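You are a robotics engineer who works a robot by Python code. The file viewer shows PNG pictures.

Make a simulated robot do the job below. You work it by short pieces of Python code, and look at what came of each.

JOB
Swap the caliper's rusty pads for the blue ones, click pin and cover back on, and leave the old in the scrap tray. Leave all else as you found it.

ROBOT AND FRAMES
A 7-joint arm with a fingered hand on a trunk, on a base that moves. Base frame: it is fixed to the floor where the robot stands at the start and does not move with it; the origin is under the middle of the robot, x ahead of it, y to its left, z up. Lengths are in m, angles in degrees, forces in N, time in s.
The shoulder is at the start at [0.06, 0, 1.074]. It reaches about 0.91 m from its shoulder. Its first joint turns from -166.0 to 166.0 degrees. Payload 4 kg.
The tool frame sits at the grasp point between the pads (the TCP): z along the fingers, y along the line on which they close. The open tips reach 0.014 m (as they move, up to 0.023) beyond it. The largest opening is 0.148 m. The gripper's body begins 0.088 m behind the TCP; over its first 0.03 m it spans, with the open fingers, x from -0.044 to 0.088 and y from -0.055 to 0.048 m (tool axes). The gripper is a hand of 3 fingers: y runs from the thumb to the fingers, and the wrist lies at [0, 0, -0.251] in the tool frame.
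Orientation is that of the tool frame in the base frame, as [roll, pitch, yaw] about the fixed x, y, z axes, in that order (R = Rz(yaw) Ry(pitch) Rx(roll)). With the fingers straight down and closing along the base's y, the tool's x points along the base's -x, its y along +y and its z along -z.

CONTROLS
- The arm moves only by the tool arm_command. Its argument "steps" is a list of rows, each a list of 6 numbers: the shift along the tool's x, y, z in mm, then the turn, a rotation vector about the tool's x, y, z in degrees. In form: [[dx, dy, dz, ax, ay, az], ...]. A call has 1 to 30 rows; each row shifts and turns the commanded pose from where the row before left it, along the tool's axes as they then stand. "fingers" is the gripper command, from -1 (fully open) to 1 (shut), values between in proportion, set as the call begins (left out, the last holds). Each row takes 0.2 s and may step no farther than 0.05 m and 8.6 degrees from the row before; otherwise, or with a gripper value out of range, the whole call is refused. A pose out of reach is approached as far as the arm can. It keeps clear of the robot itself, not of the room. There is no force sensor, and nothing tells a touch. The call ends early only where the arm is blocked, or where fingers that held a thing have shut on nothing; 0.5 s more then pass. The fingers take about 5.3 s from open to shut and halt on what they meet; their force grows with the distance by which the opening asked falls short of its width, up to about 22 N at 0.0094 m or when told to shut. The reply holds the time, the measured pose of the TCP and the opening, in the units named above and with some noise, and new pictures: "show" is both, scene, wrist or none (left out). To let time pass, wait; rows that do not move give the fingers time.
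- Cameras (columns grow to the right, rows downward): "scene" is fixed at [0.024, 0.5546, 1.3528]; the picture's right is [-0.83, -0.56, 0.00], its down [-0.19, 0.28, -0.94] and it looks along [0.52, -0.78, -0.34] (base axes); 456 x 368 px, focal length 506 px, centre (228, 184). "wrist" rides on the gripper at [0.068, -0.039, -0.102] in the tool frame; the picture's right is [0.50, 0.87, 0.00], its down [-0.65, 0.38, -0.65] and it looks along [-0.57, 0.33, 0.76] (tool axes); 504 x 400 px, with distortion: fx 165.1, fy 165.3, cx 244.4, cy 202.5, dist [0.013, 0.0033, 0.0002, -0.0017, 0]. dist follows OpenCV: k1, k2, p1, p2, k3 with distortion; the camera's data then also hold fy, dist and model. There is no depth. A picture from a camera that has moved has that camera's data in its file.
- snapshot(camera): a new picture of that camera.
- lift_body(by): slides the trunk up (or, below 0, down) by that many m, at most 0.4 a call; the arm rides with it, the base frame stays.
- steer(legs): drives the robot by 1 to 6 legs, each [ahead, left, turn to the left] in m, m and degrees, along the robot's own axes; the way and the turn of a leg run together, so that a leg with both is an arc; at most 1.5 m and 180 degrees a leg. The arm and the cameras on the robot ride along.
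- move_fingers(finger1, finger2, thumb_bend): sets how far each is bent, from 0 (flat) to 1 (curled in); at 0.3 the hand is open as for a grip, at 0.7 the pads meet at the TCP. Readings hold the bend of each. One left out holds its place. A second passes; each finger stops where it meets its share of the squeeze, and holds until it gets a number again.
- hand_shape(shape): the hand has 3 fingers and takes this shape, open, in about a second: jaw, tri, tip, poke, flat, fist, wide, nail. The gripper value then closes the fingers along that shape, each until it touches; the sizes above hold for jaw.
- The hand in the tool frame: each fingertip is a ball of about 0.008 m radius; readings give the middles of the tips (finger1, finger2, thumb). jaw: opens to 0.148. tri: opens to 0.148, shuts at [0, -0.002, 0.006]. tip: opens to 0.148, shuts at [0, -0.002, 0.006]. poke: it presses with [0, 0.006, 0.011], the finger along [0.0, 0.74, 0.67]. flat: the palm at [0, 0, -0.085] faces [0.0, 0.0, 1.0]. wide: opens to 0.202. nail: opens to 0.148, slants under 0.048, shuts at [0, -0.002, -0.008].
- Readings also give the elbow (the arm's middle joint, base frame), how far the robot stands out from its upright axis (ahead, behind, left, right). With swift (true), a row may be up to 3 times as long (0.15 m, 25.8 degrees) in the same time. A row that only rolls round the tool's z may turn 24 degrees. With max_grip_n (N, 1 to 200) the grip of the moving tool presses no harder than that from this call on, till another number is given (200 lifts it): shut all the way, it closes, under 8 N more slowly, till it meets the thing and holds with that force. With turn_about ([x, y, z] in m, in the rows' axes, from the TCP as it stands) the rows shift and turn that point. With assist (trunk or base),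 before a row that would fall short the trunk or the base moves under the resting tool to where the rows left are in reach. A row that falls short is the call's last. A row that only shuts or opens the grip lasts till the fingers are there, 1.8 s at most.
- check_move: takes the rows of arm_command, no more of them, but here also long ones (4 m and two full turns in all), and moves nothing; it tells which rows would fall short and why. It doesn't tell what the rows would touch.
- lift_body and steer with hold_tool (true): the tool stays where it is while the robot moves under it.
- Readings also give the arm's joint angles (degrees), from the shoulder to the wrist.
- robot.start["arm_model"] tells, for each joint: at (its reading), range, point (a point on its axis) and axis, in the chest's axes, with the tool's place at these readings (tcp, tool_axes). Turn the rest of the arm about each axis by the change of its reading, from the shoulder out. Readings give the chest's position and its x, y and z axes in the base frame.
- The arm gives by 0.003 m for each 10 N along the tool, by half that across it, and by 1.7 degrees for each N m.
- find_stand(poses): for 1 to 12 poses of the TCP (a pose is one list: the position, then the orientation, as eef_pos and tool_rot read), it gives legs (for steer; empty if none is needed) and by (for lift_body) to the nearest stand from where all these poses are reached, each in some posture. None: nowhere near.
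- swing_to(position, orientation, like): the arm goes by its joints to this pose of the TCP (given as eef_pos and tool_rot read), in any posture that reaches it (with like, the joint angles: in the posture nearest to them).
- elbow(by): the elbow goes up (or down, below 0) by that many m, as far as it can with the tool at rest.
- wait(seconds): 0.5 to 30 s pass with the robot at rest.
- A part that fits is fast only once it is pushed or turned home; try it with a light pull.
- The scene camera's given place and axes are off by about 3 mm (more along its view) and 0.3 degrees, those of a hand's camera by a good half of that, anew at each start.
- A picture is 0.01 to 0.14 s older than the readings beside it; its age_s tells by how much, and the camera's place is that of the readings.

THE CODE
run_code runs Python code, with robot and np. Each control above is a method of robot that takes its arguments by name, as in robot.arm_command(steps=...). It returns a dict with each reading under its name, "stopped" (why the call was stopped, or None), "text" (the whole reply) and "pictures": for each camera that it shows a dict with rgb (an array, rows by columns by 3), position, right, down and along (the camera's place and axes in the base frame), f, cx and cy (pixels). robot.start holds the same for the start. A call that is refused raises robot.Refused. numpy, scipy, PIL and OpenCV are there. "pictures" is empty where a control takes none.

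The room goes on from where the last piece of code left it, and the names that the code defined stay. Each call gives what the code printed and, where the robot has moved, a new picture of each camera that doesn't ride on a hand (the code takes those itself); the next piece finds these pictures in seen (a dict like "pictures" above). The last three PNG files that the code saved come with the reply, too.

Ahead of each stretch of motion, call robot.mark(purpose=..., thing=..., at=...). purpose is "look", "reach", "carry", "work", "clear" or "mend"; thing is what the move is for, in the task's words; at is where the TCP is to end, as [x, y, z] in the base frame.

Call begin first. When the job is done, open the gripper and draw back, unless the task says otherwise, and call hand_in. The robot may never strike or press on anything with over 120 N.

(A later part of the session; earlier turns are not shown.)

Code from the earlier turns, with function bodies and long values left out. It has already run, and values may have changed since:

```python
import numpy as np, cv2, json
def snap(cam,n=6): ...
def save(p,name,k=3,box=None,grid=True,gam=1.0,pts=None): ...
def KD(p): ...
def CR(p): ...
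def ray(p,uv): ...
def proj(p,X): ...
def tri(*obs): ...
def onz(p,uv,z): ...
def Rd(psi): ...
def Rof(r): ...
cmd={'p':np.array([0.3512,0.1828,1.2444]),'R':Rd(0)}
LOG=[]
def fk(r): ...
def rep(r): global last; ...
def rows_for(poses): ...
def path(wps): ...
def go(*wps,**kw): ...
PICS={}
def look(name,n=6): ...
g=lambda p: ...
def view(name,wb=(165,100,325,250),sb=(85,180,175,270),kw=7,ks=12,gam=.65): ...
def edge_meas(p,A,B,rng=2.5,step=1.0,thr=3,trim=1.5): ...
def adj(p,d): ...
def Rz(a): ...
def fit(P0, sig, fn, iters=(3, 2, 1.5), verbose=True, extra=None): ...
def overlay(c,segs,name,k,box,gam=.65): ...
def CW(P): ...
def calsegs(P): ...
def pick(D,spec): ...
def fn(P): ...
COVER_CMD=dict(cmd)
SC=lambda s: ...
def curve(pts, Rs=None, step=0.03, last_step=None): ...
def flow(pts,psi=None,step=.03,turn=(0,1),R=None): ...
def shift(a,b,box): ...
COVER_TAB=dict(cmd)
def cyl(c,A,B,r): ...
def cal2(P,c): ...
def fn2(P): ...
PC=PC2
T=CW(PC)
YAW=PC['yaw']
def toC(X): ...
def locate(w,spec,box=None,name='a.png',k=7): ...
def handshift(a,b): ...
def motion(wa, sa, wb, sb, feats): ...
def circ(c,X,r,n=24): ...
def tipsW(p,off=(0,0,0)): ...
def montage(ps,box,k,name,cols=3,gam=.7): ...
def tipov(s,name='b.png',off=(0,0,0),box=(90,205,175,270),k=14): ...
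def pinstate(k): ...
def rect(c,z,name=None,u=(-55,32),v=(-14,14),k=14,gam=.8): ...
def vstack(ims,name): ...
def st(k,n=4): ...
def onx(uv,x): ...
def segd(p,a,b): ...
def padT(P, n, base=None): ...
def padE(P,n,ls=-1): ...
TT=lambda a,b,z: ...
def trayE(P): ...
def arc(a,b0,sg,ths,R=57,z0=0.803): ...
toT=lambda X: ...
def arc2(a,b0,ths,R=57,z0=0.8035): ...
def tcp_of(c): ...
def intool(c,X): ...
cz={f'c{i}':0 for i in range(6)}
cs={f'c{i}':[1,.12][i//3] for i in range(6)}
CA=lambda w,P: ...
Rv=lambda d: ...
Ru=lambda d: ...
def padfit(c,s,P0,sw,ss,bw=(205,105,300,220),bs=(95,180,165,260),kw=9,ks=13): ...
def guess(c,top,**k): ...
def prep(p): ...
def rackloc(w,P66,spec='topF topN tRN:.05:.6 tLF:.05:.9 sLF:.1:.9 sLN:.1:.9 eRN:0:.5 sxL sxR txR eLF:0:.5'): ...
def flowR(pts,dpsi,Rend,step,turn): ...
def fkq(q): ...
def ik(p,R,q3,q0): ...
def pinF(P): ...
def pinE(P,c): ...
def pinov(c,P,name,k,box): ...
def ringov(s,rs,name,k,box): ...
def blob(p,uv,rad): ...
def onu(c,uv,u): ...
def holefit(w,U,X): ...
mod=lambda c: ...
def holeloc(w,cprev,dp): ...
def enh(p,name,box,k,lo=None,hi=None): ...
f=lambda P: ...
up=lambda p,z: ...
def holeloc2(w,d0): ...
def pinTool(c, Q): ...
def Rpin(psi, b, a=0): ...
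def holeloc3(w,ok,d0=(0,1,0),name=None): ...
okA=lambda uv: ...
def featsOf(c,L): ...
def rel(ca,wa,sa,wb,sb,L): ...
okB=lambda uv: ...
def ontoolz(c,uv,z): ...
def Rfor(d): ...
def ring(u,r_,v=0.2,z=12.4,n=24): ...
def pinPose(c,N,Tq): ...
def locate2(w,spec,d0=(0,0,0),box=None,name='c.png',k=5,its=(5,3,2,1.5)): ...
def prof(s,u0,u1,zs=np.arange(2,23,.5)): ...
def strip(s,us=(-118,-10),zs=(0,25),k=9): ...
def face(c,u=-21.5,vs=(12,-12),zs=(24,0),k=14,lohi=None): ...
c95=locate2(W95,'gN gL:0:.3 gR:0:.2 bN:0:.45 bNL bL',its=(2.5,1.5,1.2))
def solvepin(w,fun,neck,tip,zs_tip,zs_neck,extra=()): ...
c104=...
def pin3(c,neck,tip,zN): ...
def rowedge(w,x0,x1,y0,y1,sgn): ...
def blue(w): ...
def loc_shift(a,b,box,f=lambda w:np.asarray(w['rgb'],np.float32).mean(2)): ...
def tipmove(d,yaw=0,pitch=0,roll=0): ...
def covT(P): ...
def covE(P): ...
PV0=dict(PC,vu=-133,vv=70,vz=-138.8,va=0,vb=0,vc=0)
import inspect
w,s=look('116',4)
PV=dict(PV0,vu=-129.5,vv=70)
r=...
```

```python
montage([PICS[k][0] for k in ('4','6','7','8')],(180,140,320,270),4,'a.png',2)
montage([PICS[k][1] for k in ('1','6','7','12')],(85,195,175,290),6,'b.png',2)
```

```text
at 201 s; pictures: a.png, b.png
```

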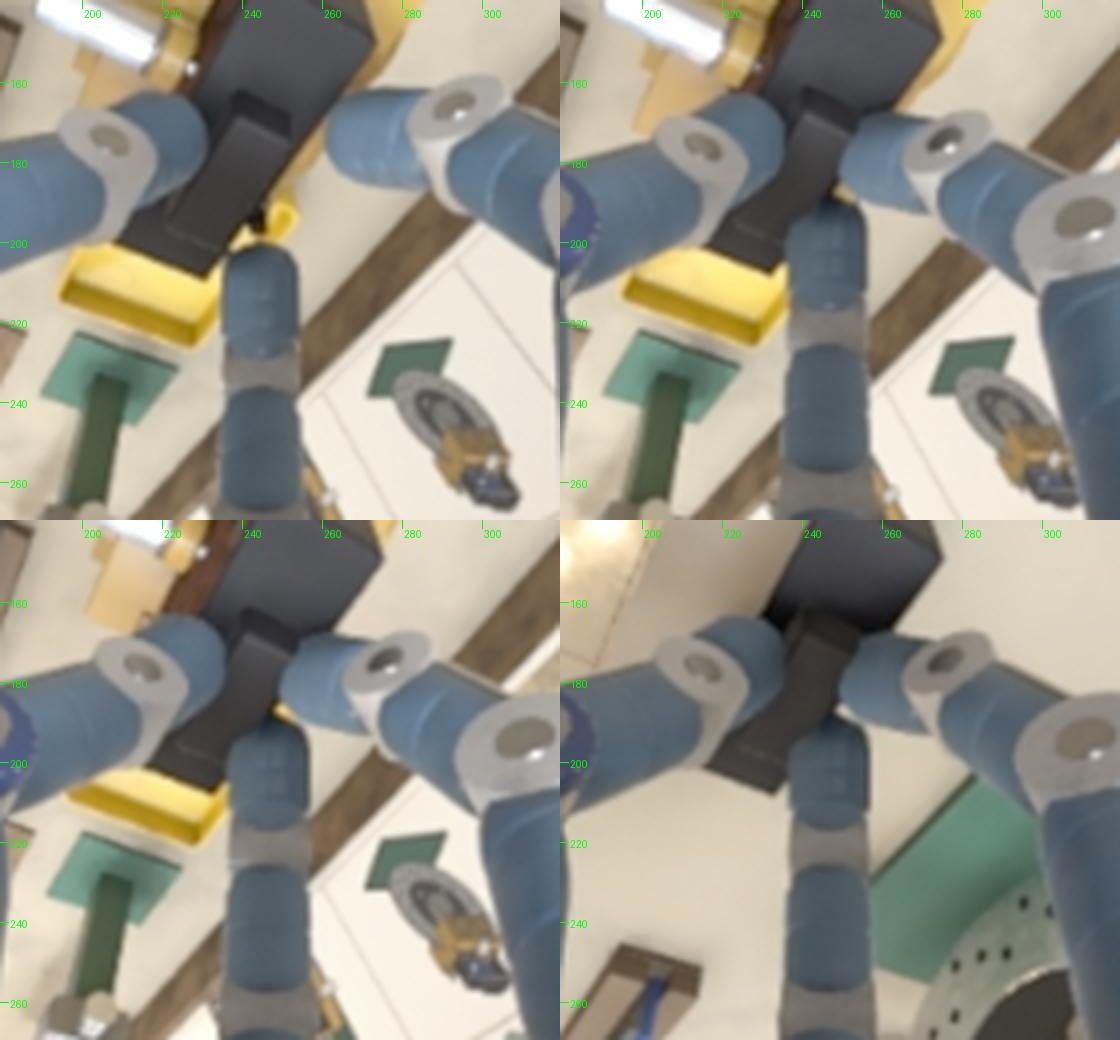

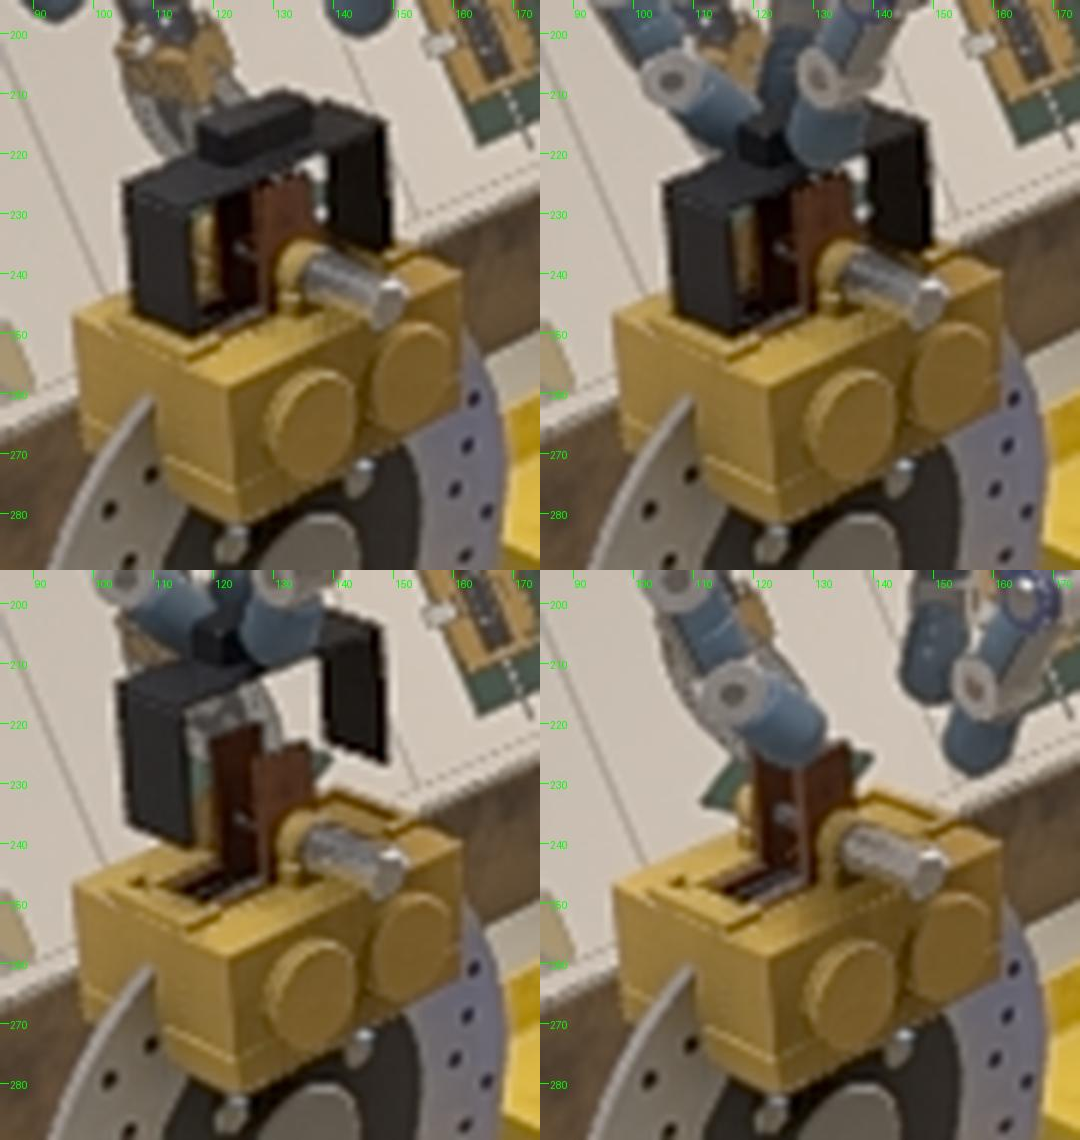

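```python
RCOV=Rd(-90+YAW)
def psi_of(R): 
    y=R[:,1]; return np.degrees(np.arctan2(-y[0],y[1]))
print(psi_of(cmd['R']),psi_of(RCOV),toC(cmd['p']))
dpsi=(psi_of(RCOV)-psi_of(cmd['R']))%360
pts=[T(-62,-1,17),T(-118,18,22),T(-132,60,-20),T(-122.5,69.3,-70),T(-122.5,69.3,-103)]
wp=flowR(pts,dpsi,RCOV,.022,(0.13,0.75))
print(len(wp),dpsi)
def boxd(X,lo,hi): return np.linalg.norm(np.maximum(0,np.maximum(np.array(lo)-X,X-np.array(hi))))
OB=[((-37,-41,-42),(37,41,3)),((-48,-6,5),(26,6,20)),((-12,-9,0),(12,9,36)),((-8,-95,-180),(8,95,-20))]
HP=[]
for a in (30,150,270):
    for r_,dz,R_ in ((21,8,7.5),(33,12,9),(46,18,11),(72,48,14),(50,100,14)):
        HP.append((np.array([r_*np.cos(np.radians(a)),r_*np.sin(np.radians(a)),-dz])*1e-3,R_))
HP.append((np.array([.068,-.039,-.102]),32))
for p,R,_ in [(cmd['p'],cmd['R'],0)]+wp:
    d=[min(boxd(toC(p+R@h),*o) for o in OB)-R_ for h,R_ in HP]
    print(toC(p).round(0),round(psi_of(R)),round(min(d),1),int(np.argmin(d)))
print(robot.check_move(steps=rows_for(path(wp)))['text'][:600])
```

```text
148.17350133042265 -95.10928125447829 [-40.5658  -1.5502   4.5899]
19 116.71721741509907
[-41.  -2.   5.] 148 3.7 10
[-59.  -0.  14.] 148 5.5 0
[-72.   3.  17.] 153 10.2 0
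[-80.   5.  18.] 161 14.7 1
[-89.   8.  19.] 169 16.9 1
[-97.  11.  20.] 177 19.6 2
[-105.   15.   19.] -175 21.3 2
[-112.   21.   16.] -168 22.8 2
[-118.   26.   12.] -160 26.5 2
[-122.   33.    7.] -152 33.1 2
[-125.   39.    1.] -144 41.3 2
[-127.   45.   -5.] -137 43.4 2
[-128.   50.  -12.] -129 48.8 2
[-129.   55.  -20.] -121 55.9 3
[-129.   59.  -28.] -113 55.2 8
[-129.   63.  -37.] -106 43.6 8
[-127.   65.  -45.] -98 32.5 8
[-125.   67.  -61.] -95 30.9 8
[-123.   69.  -82.] -95 35.4 8
[-122.   69. -103.] -95 37.2 8
every row is in reach
fingertips at the last pose, as now bent (base frame): [[0.46, 0.132, 0.894], [0.456, 0.094, 0.894], [0.423, 0.116, 0.894]]
at 201 s; pictures: scene
```

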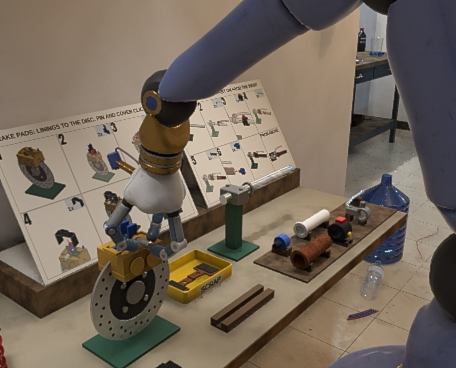

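```python
robot.mark(purpose='reach',thing='cover',at=T(-122.5,69.3,-129).round(4).tolist())
r=go(*wp)
if not r['stopped']:
    r=rep(robot.move_fingers(finger1=.6,finger2=.6,thumb_bend=.585))
w,s=look('117',6)
prep(w)
D=covE(dict(PV,vv=69.3))
overlay(w,list(D.values()),'a.png',7,(180,90,330,230),gam=.55)
save(s,'b.png',8,(85,195,175,290),gam=.8)
```

```text
t 205.0 stop None pos [0.4453, 0.1124, 0.8869] rot [-179.9, -0.1, 85.0] err mm [-1.5 -2.6  2.1] fk [-1.  -2.2  3.8] gap 0.0317 bend [0.67, 0.67, 0.54]
   tips [[19.2, 12.3, -8.0], [-19.7, 11.8, -7.6], [0.6, -24.1, -8.6]] q [-24.6, 24.3, -9.8, 117.0, 6.5, 39.3, 15.6] chest [0.0003, -0.0001, 1.0749]
   extra {"joints allow a turn about the tool's z of": [200.0, -250.0]}
t 206.4 stop None pos [0.4456, 0.1126, 0.8864] rot [-179.9, -0.1, 84.9] err mm [-1.2 -2.4  1.6] fk [-0.8 -1.9  3.1] gap 0.0236 bend [0.62, 0.62, 0.57]
   tips [[20.4, 11.9, 4.2], [-20.4, 12.1, 3.6], [0.2, -19.6, -2.2]] q [-24.6, 24.4, -9.8, 117.0, 6.6, 39.2, 15.6] chest [0.0005, -0.0001, 1.0749]
at 206 s; pictures: scene, a.png, b.png
```

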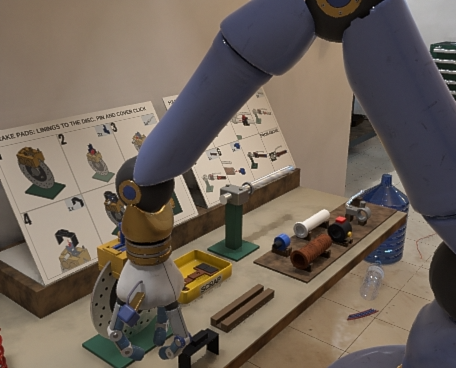

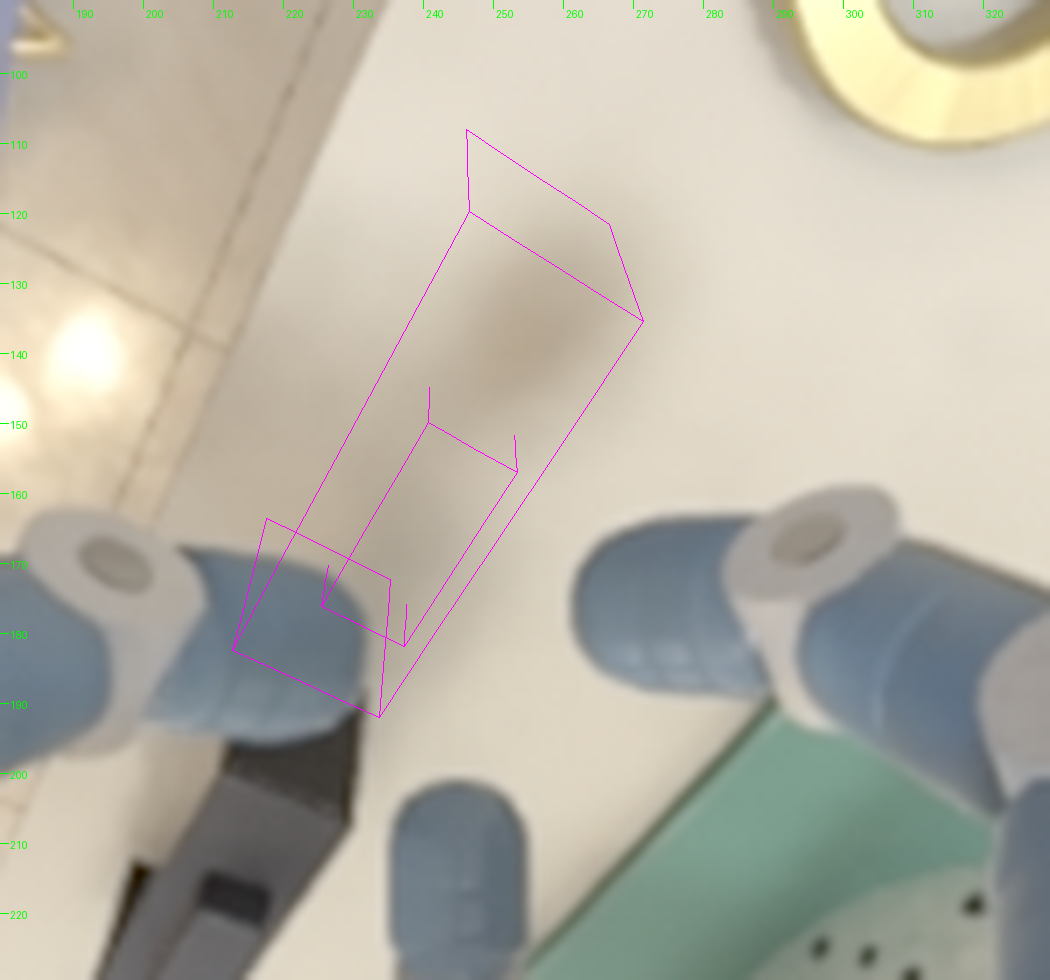

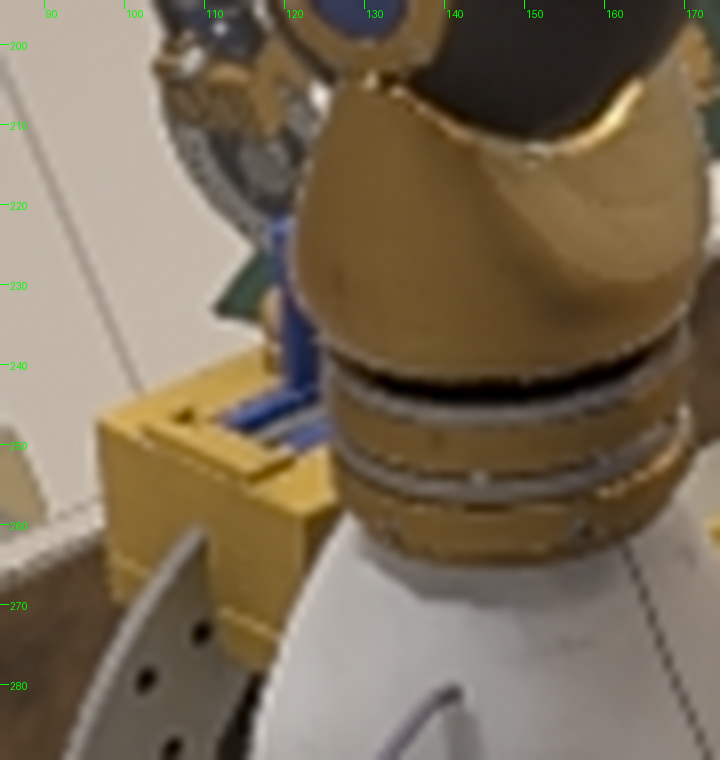

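```python
w,s=look('118',6)
save(w,'a.png',2,gam=.7); save(s,'b.png',6,(70,230,290,368),gam=.7); save(PICS['116'][1],'c.png',6,(70,230,290,368),gam=.7)
```

```text
at 206 s; pictures: a.png, b.png, c.png
```

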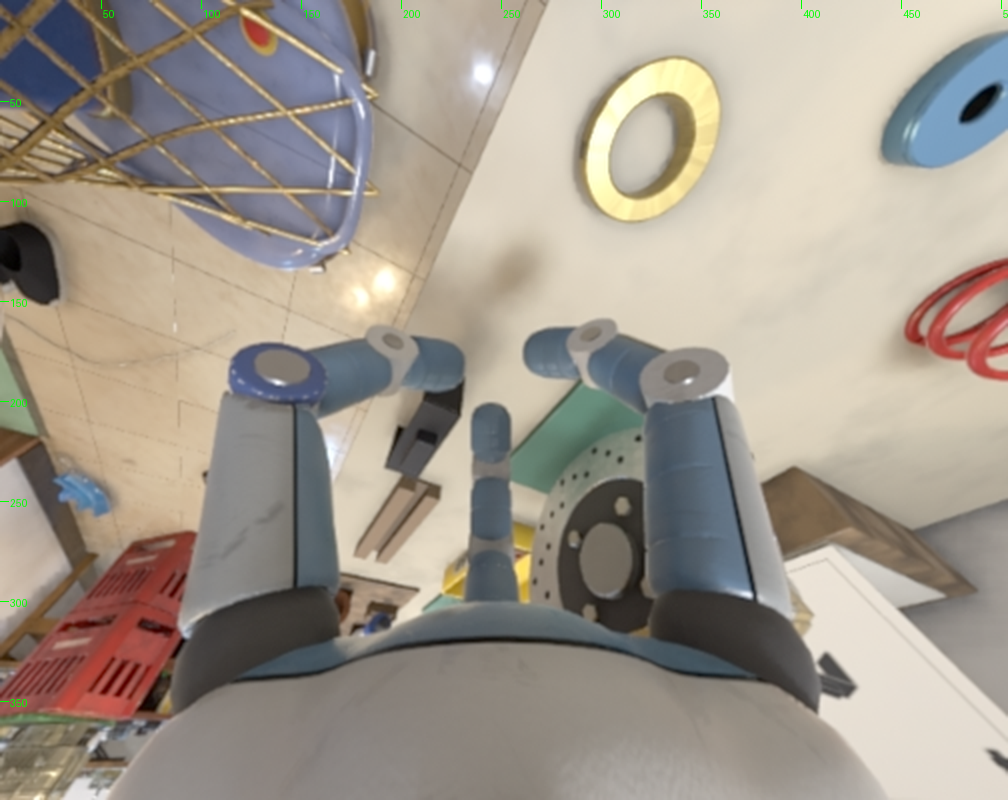

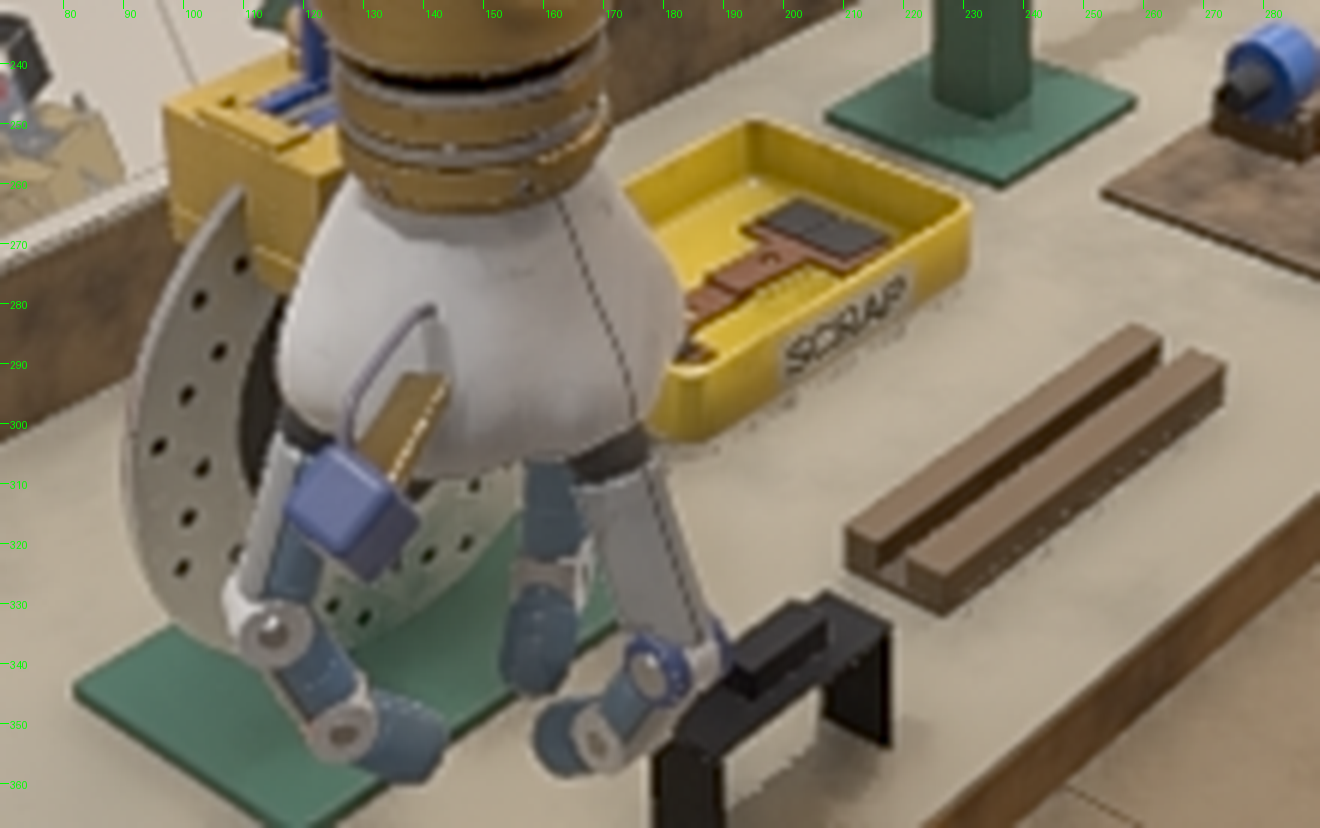

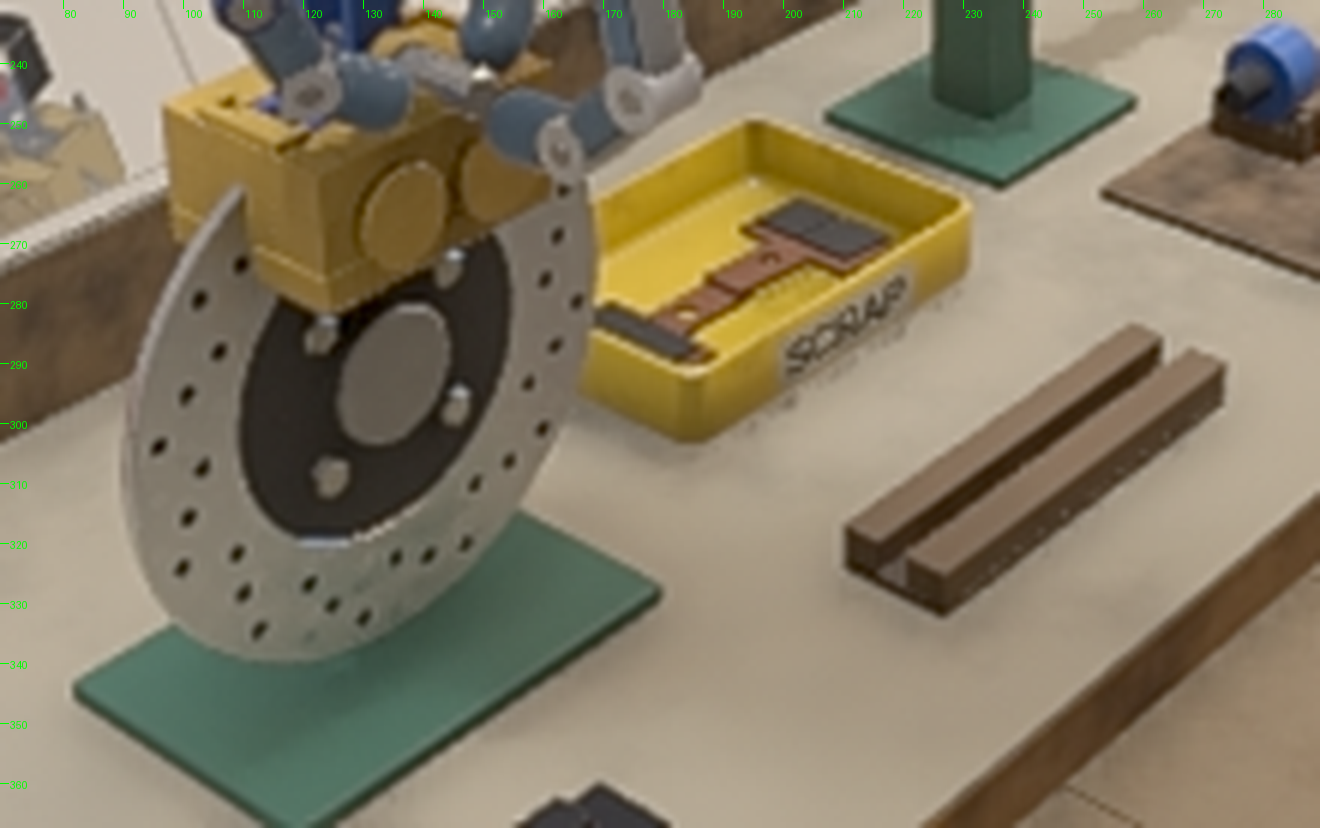

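```python
S=SC(s); prep(S); prep(w)
zt=T(0,0,-186.8+42.8)[2]
for uv in ((207,328),(218,333),(189.5,355),(178,349)):
    print(uv,toC(onz(S,uv,zt)))
for uv in ((211,200),(229.5,207),(192,233),(208,239)):
    print(uv,toC(onz(w,uv,zt)))
```

```text
(207, 328) [-111.3578  -60.2175 -144.    ]
(218, 333) [-134.1881  -61.4152 -144.    ]
(189.5, 355) [-135.4295    8.1972 -144.    ]
(178, 349) [-111.7774    9.066  -144.    ]
(211, 200) [-134.3157   10.9793 -144.    ]
(229.5, 207) [-111.0266   11.9189 -144.    ]
(192, 233) [-133.9849  -57.5248 -144.    ]
(208, 239) [-109.7741  -59.1474 -144.    ]
at 206 s; pictures: none, as the robot has not moved
```

```python
P0=dict(PV0,vu=-122.7,vv=-25,vc=0,**cz)
def fn(P):
    D=covE(P)
    return [(S,pick(D,'cR cF:.75:1 cNR fR cNL:0:.5 cFL:.2:.7 rN rL rNL rNR')),(CA(w,P),pick(D,'cF cR cN:0:.3 cL rL cFL:0:.5'))]
PV=fit(P0,dict(cs,vu=3,vv=3,vc=3),fn,iters=(2,1.5,1.2))
D=covE(PV)
overlay(CA(w,PV),list(D.values()),'a.png',10,(175,175,255,255),gam=.55)
overlay(S,list(D.values()),'b.png',14,(165,318,230,368),gam=.55)
print(toC(tcp_of(CA(w,PV))[0]) if isinstance(tcp_of(w),tuple) else tcp_of(CA(w,PV)))
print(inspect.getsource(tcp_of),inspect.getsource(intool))
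```

```text
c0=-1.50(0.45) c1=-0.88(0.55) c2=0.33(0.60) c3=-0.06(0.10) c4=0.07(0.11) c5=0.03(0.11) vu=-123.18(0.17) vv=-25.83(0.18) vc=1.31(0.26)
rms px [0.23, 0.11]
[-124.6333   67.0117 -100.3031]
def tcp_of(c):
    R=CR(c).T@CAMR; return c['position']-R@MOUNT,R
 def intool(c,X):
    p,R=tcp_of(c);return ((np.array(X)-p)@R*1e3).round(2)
at 206 s; pictures: a.png, b.png
```

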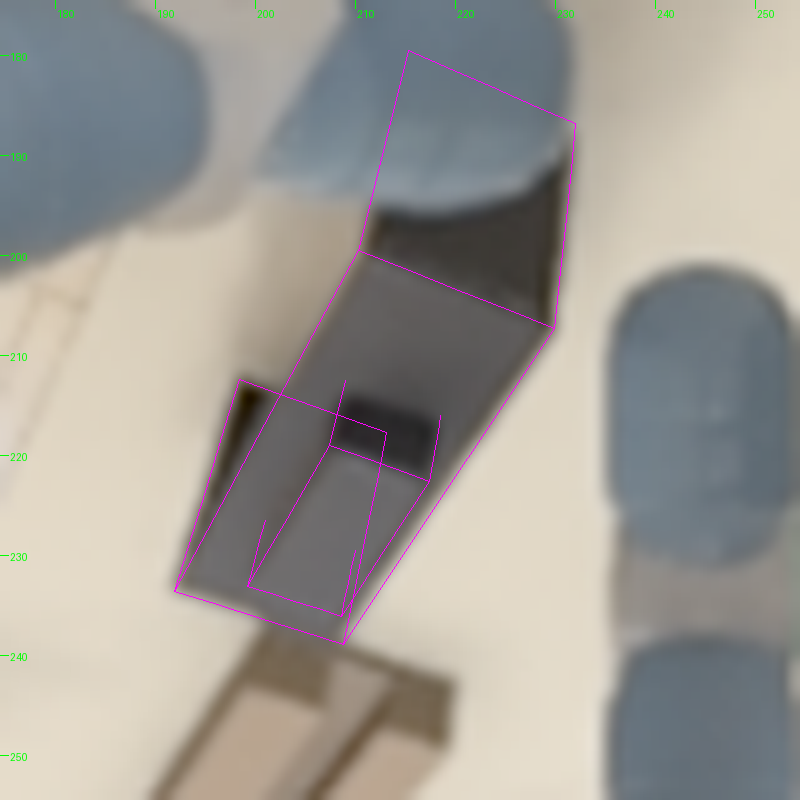

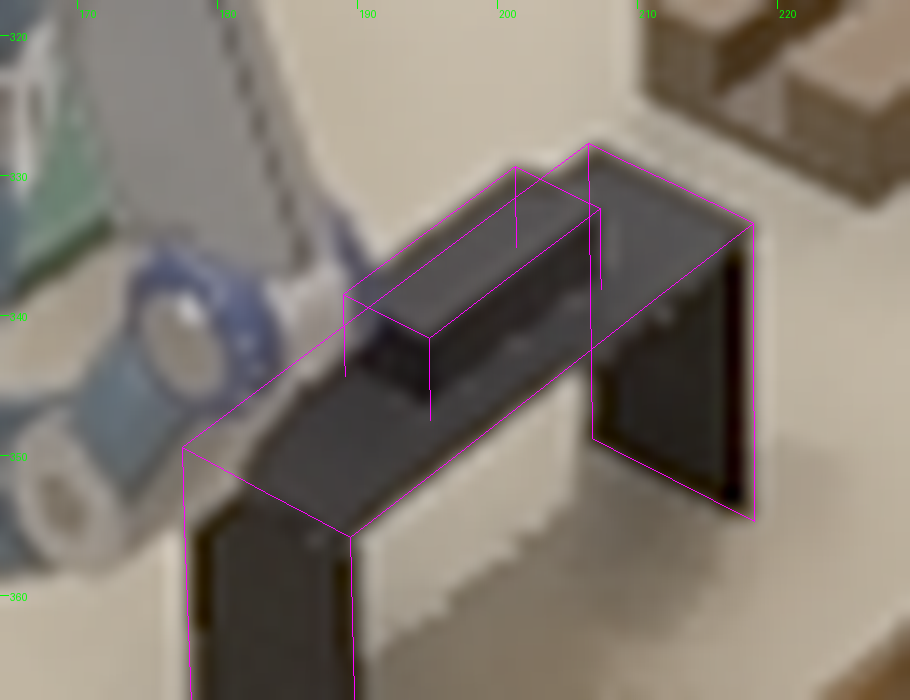

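```python
RC2=Rd(-90+YAW+1.2)
robot.mark(purpose='reach',thing='cover',at=T(-116.7,-25.7,-129.5).round(4).tolist())
r=go(*flow([T(-116.2,-26.5,-101),T(-116.2,-26.5,-117)],R=RC2,step=.02))
w,s=look('119',6);S=SC(s);prep(S);prep(w)
D=covE(PV)
overlay(w,list(D.values()),'a.png',8,(185,105,305,225),gam=.55)
overlay(S,list(D.values()),'b.png',10,(150,290,250,368),gam=.55)
```

```text
t 208.0 stop None pos [0.4449, 0.0184, 0.8707] rot [179.9, -0.1, 85.9] err mm [ 0.3 -0.7 -0.1] fk [ 0.6 -2.2  1.7] gap 0.0341 bend [0.6, 0.6, 0.58]
   tips [[23.1, 12.6, 6.4], [-22.9, 13.2, 5.8], [0.3, -29.7, 6.1]] q [-13.5, 24.4, -12.7, 121.3, 9.1, 35.0, -1.5] chest [0.0005, -0.0001, 1.0749]
   extra {"joints allow a turn about the tool's z of": [220.0, -230.0]}
at 208 s; pictures: scene, a.png, b.png
```

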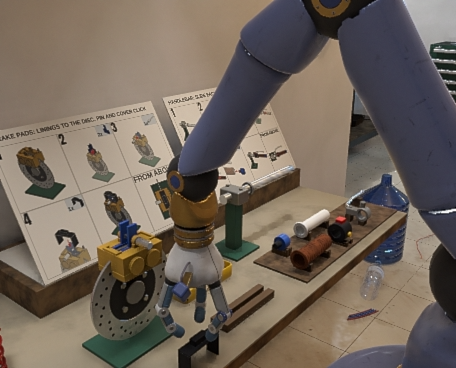

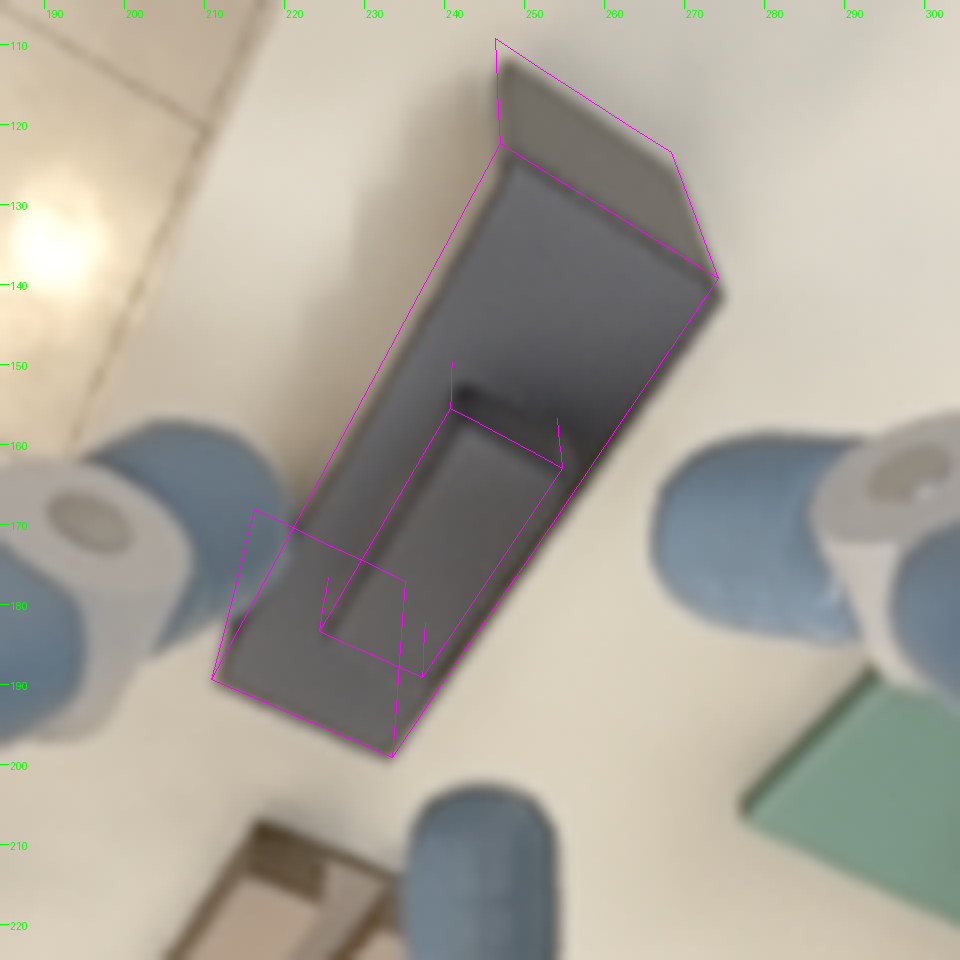

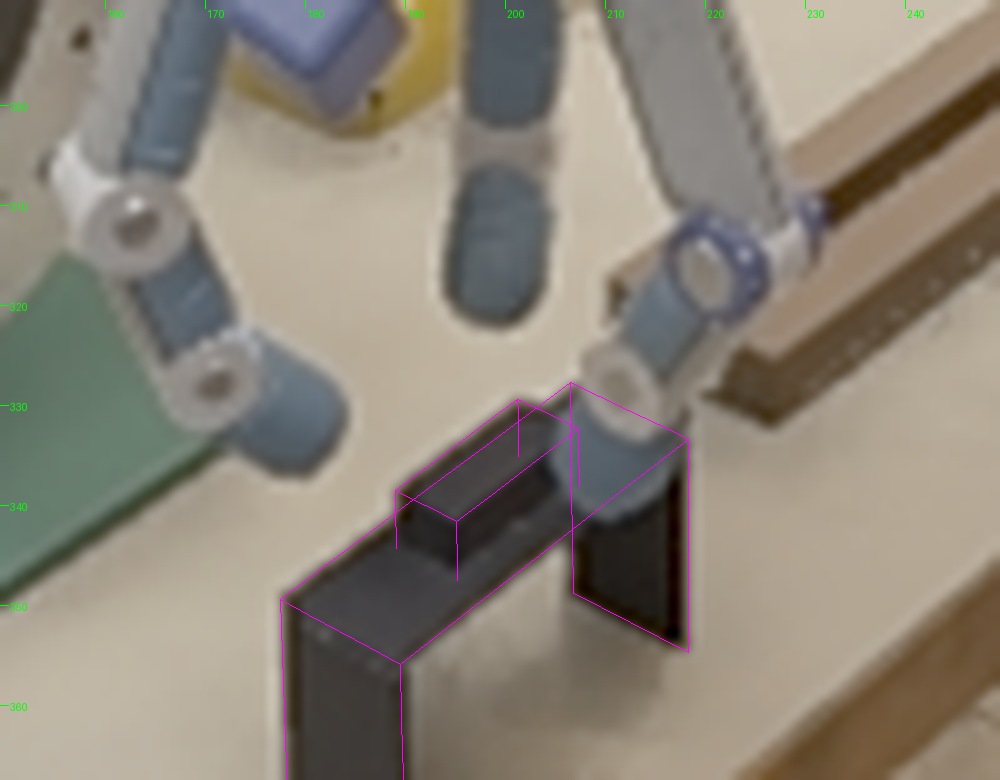

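```python
w119,S119=w,S
w1=prep(PICS['1'][0]);w4=prep(PICS['4'][0]);w7=prep(PICS['7'][0]);w6=prep(PICS['6'][0])
VK=('vu','vv','vz','va','vb','vc')
P0=dict(PV,vu=-122,vv=-27.5,**cz)
def fn(P):
    D=covE(P)
    return [(w119,pick(D,'cF cR cN:0:.65 cL cFL cNL fL rL:0:.8 rN:0:.8'))]
P1=fit(P0,dict(vu=3,vv=3,vz=2,vc=3,ca=.3,cb=.3,ch=.7,ra=.3,rb=.3,rh=.7),fn,iters=(2.5,1.5,1.2))
print('in tool (feet centre)',intool(w119,covT(P1)(0,0,0)))
overlay(w119,list(covE(P1).values()),'a.png',8,(185,105,305,225),gam=.55)
P2=fit(P0,dict(vu=3,vv=3,vz=2,vc=3),fn,iters=(2.5,1.5,1.2))
print('in tool (feet centre), old dims',intool(w119,covT(P2)(0,0,0)))
for nm,ww in(('w1',w1),('w4',w4)):
    c=adj(ww,[PC[f'{nm}_{i}'] for i in range(6)]);print(nm,intool(c,T(0,0,0)),toC(tcp_of(c)[0]))
print(toC(tcp_of(w119)[0]))
```

```text
vu=-122.50(0.25) vv=-26.59(0.42) vz=-138.20(1.06) vc=0.51(0.23) ca=12.87(0.11) cb=35.16(0.24) ch=42.29(0.48) ra=5.52(0.17) rb=15.12(0.22) rh=53.96(0.54)
rms px [0.13]
in tool (feet centre) [ 2.07 -6.1  70.98]
vu=-122.28(0.12) vv=-26.69(0.11) vz=-138.33(0.29) vc=1.26(0.23)
rms px [0.19]
in tool (feet centre), old dims [ 1.96 -5.88 71.11]
w1 [ 3.7  -6.37 98.37] [ 6.233  -3.5541 98.3807]
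w4 [-0.94 -6.38 58.7 ] [ 6.4403  0.9918 58.6861]
[-116.4386  -28.6682 -115.2196]
at 208 s; pictures: a.png
```

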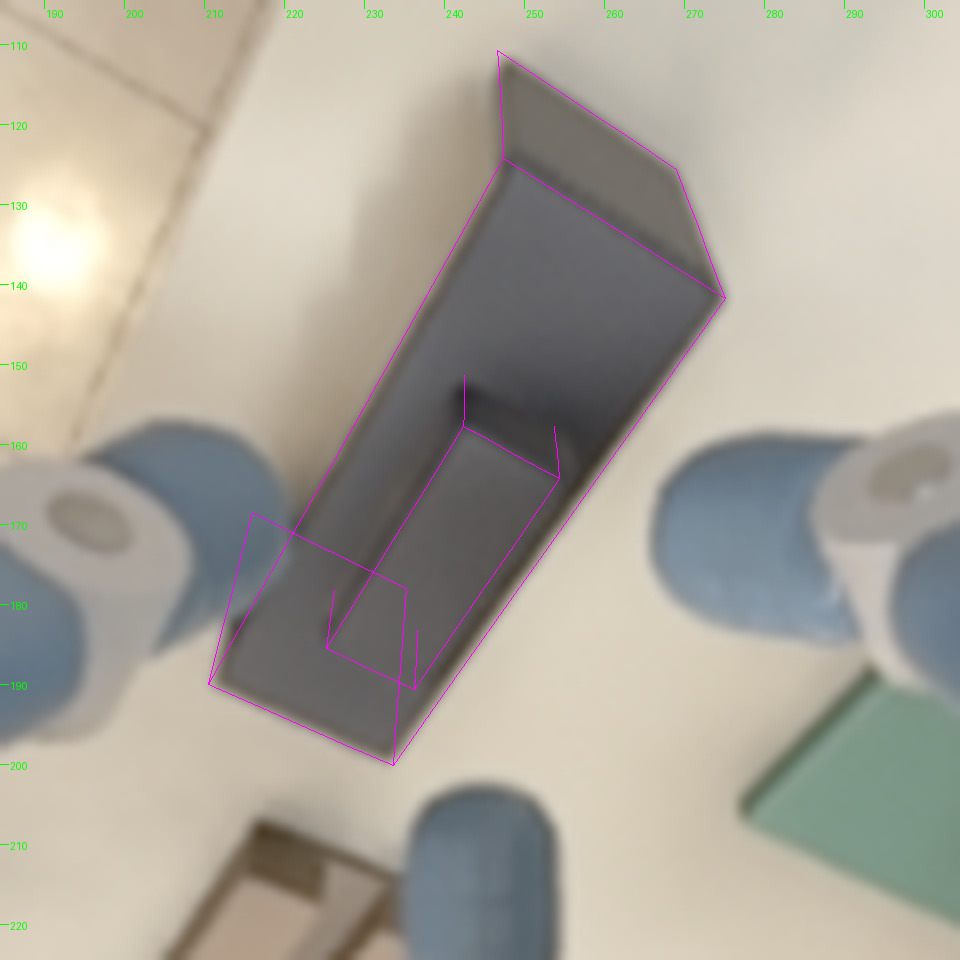

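```python
r=go((T(-116.8,-25.3,-130.4),None,.007))
r=rep(robot.move_fingers(finger1=.662,finger2=.662,thumb_bend=.642))
w,s=look('120',6);S=SC(s);prep(S);prep(w)
def covfit(w,P0,spec='cF:0:.3 cR:0:.7 cN:0:.25 cN:.85:1 cL cFL cNL fL',sig=dict(vu=3,vv=3,vz=2,vc=3),it=(2.5,1.5,1.2)):
    P=fit(P0,sig,lambda P:[(w,pick(covE(P),spec))],iters=it)
    print('in tool: feet',intool(w,covT(P)(0,0,0)),'rib',intool(w,covT(P)(0,0,48)));return P
PW=dict(P2,ra=5.4)
P3=covfit(w,PW)
overlay(w,list(covE(P3).values()),'a.png',8,(185,105,305,225),gam=.55)
overlay(S,list(covE(PV).values()),'b.png',10,(150,290,250,368),gam=.55)
```

```text
t 208.9 stop None pos [0.4427, 0.0192, 0.8579] rot [179.9, 0.0, 85.9] err mm [-1.4 -1.1  0.5] fk [ 0.6 -2.2  1.6] gap 0.0341 bend [0.6, 0.6, 0.58]
   tips [[23.1, 12.6, 6.4], [-22.9, 13.2, 5.8], [0.3, -29.7, 6.1]] q [-13.3, 26.2, -12.2, 121.7, 9.7, 32.8, -1.7] chest [0.0004, -0.0001, 1.0749]
   extra {"joints allow a turn about the tool's z of": [220.0, -230.0]}
t 210.1 stop None pos [0.4428, 0.0192, 0.858] rot [179.9, 0.0, 85.9] err mm [-1.3 -1.1  0.6] fk [ 0.7 -2.2  1.6] gap 0.0141 bend [0.67, 0.66, 0.64]
   tips [[11.5, 7.4, 5.3], [-14.0, 8.4, 6.3], [0.2, -19.1, 5.8]] q [-13.3, 26.2, -12.2, 121.7, 9.7, 32.8, -1.7] chest [0.0005, -0.0001, 1.0749]
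vu=-121.01(0.10) vv=-26.10(0.11) vz=-138.77(0.28) vc=3.87(0.14)
rms px [0.21]
in tool: feet [ 0.26 -5.14 57.54] rib [ 0.28 -5.08  9.54]
at 210 s; pictures: scene, a.png, b.png
```

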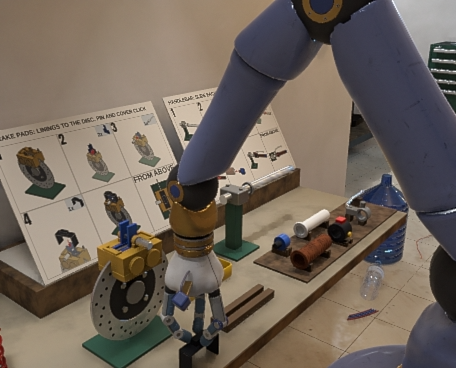

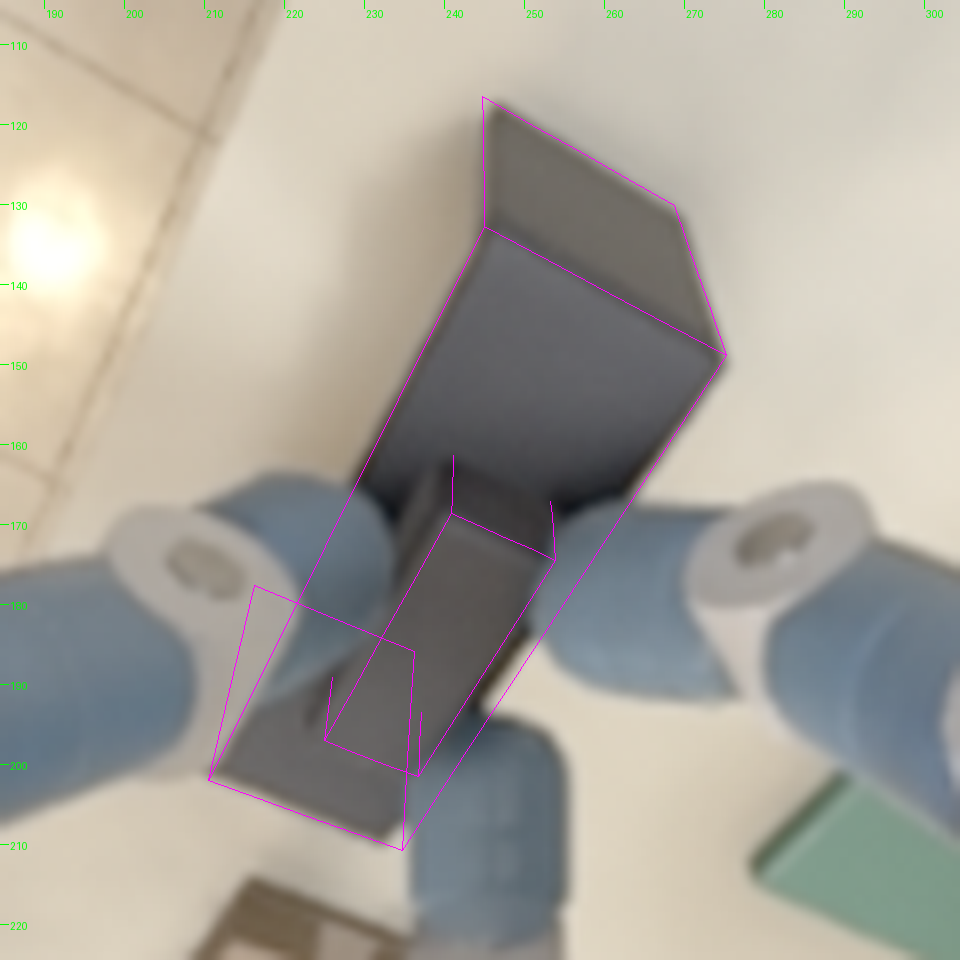

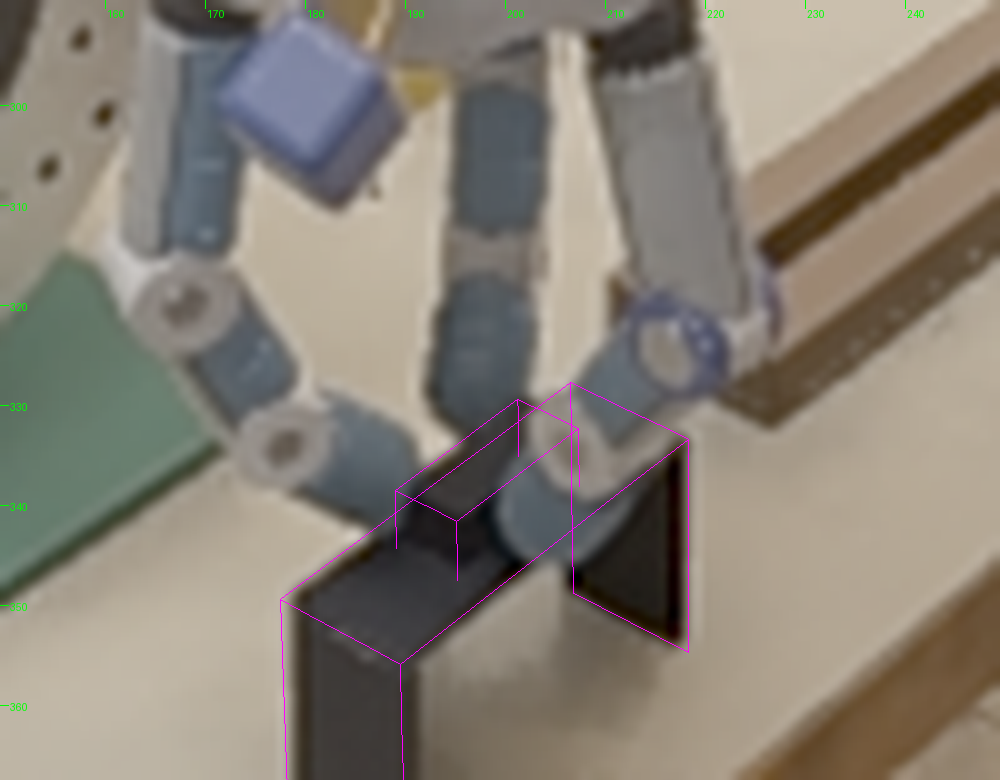

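```python
r=rep(robot.move_fingers(finger1=.69,finger2=.692,thumb_bend=.675))
w,s=look('121',6);S=SC(s);prep(S);prep(w)
P3=covfit(w,dict(P3,vc=2),spec='cF:.7:1 cR:0:.7 cN:0:.25 cN:.85:1 cL cFL cNL fL',sig=dict(vu=3,vv=3,vz=2,va=3,vb=3,vc=3))
overlay(w,list(covE(P3).values()),'a.png',8,(185,105,305,225),gam=.55)
overlay(S,list(covE(PV).values()),'b.png',10,(150,290,250,368),gam=.55)
```

```text
t 211.4 stop None pos [0.443, 0.0192, 0.8581] rot [179.8, 0.0, 85.9] err mm [-1.1 -1.1  0.7] fk [ 1.1 -2.2  2.1] gap 0.0128 bend [0.67, 0.66, 0.65]
   tips [[11.3, 8.0, 7.1], [-11.6, 8.3, 7.1], [0.8, -17.9, 6.1]] q [-13.3, 26.1, -12.2, 121.7, 9.7, 32.8, -1.7] chest [0.0005, -0.0001, 1.0748]
vu=-121.40(0.11) vv=-26.57(0.15) vz=-139.22(0.29) va=0.42(0.22) vb=0.61(0.38) vc=1.11(0.14)
rms px [0.22]
in tool: feet [ 0.11 -6.2  58.09] rib [-0.21 -5.61 10.09]
at 211 s; pictures: scene, a.png, b.png
```

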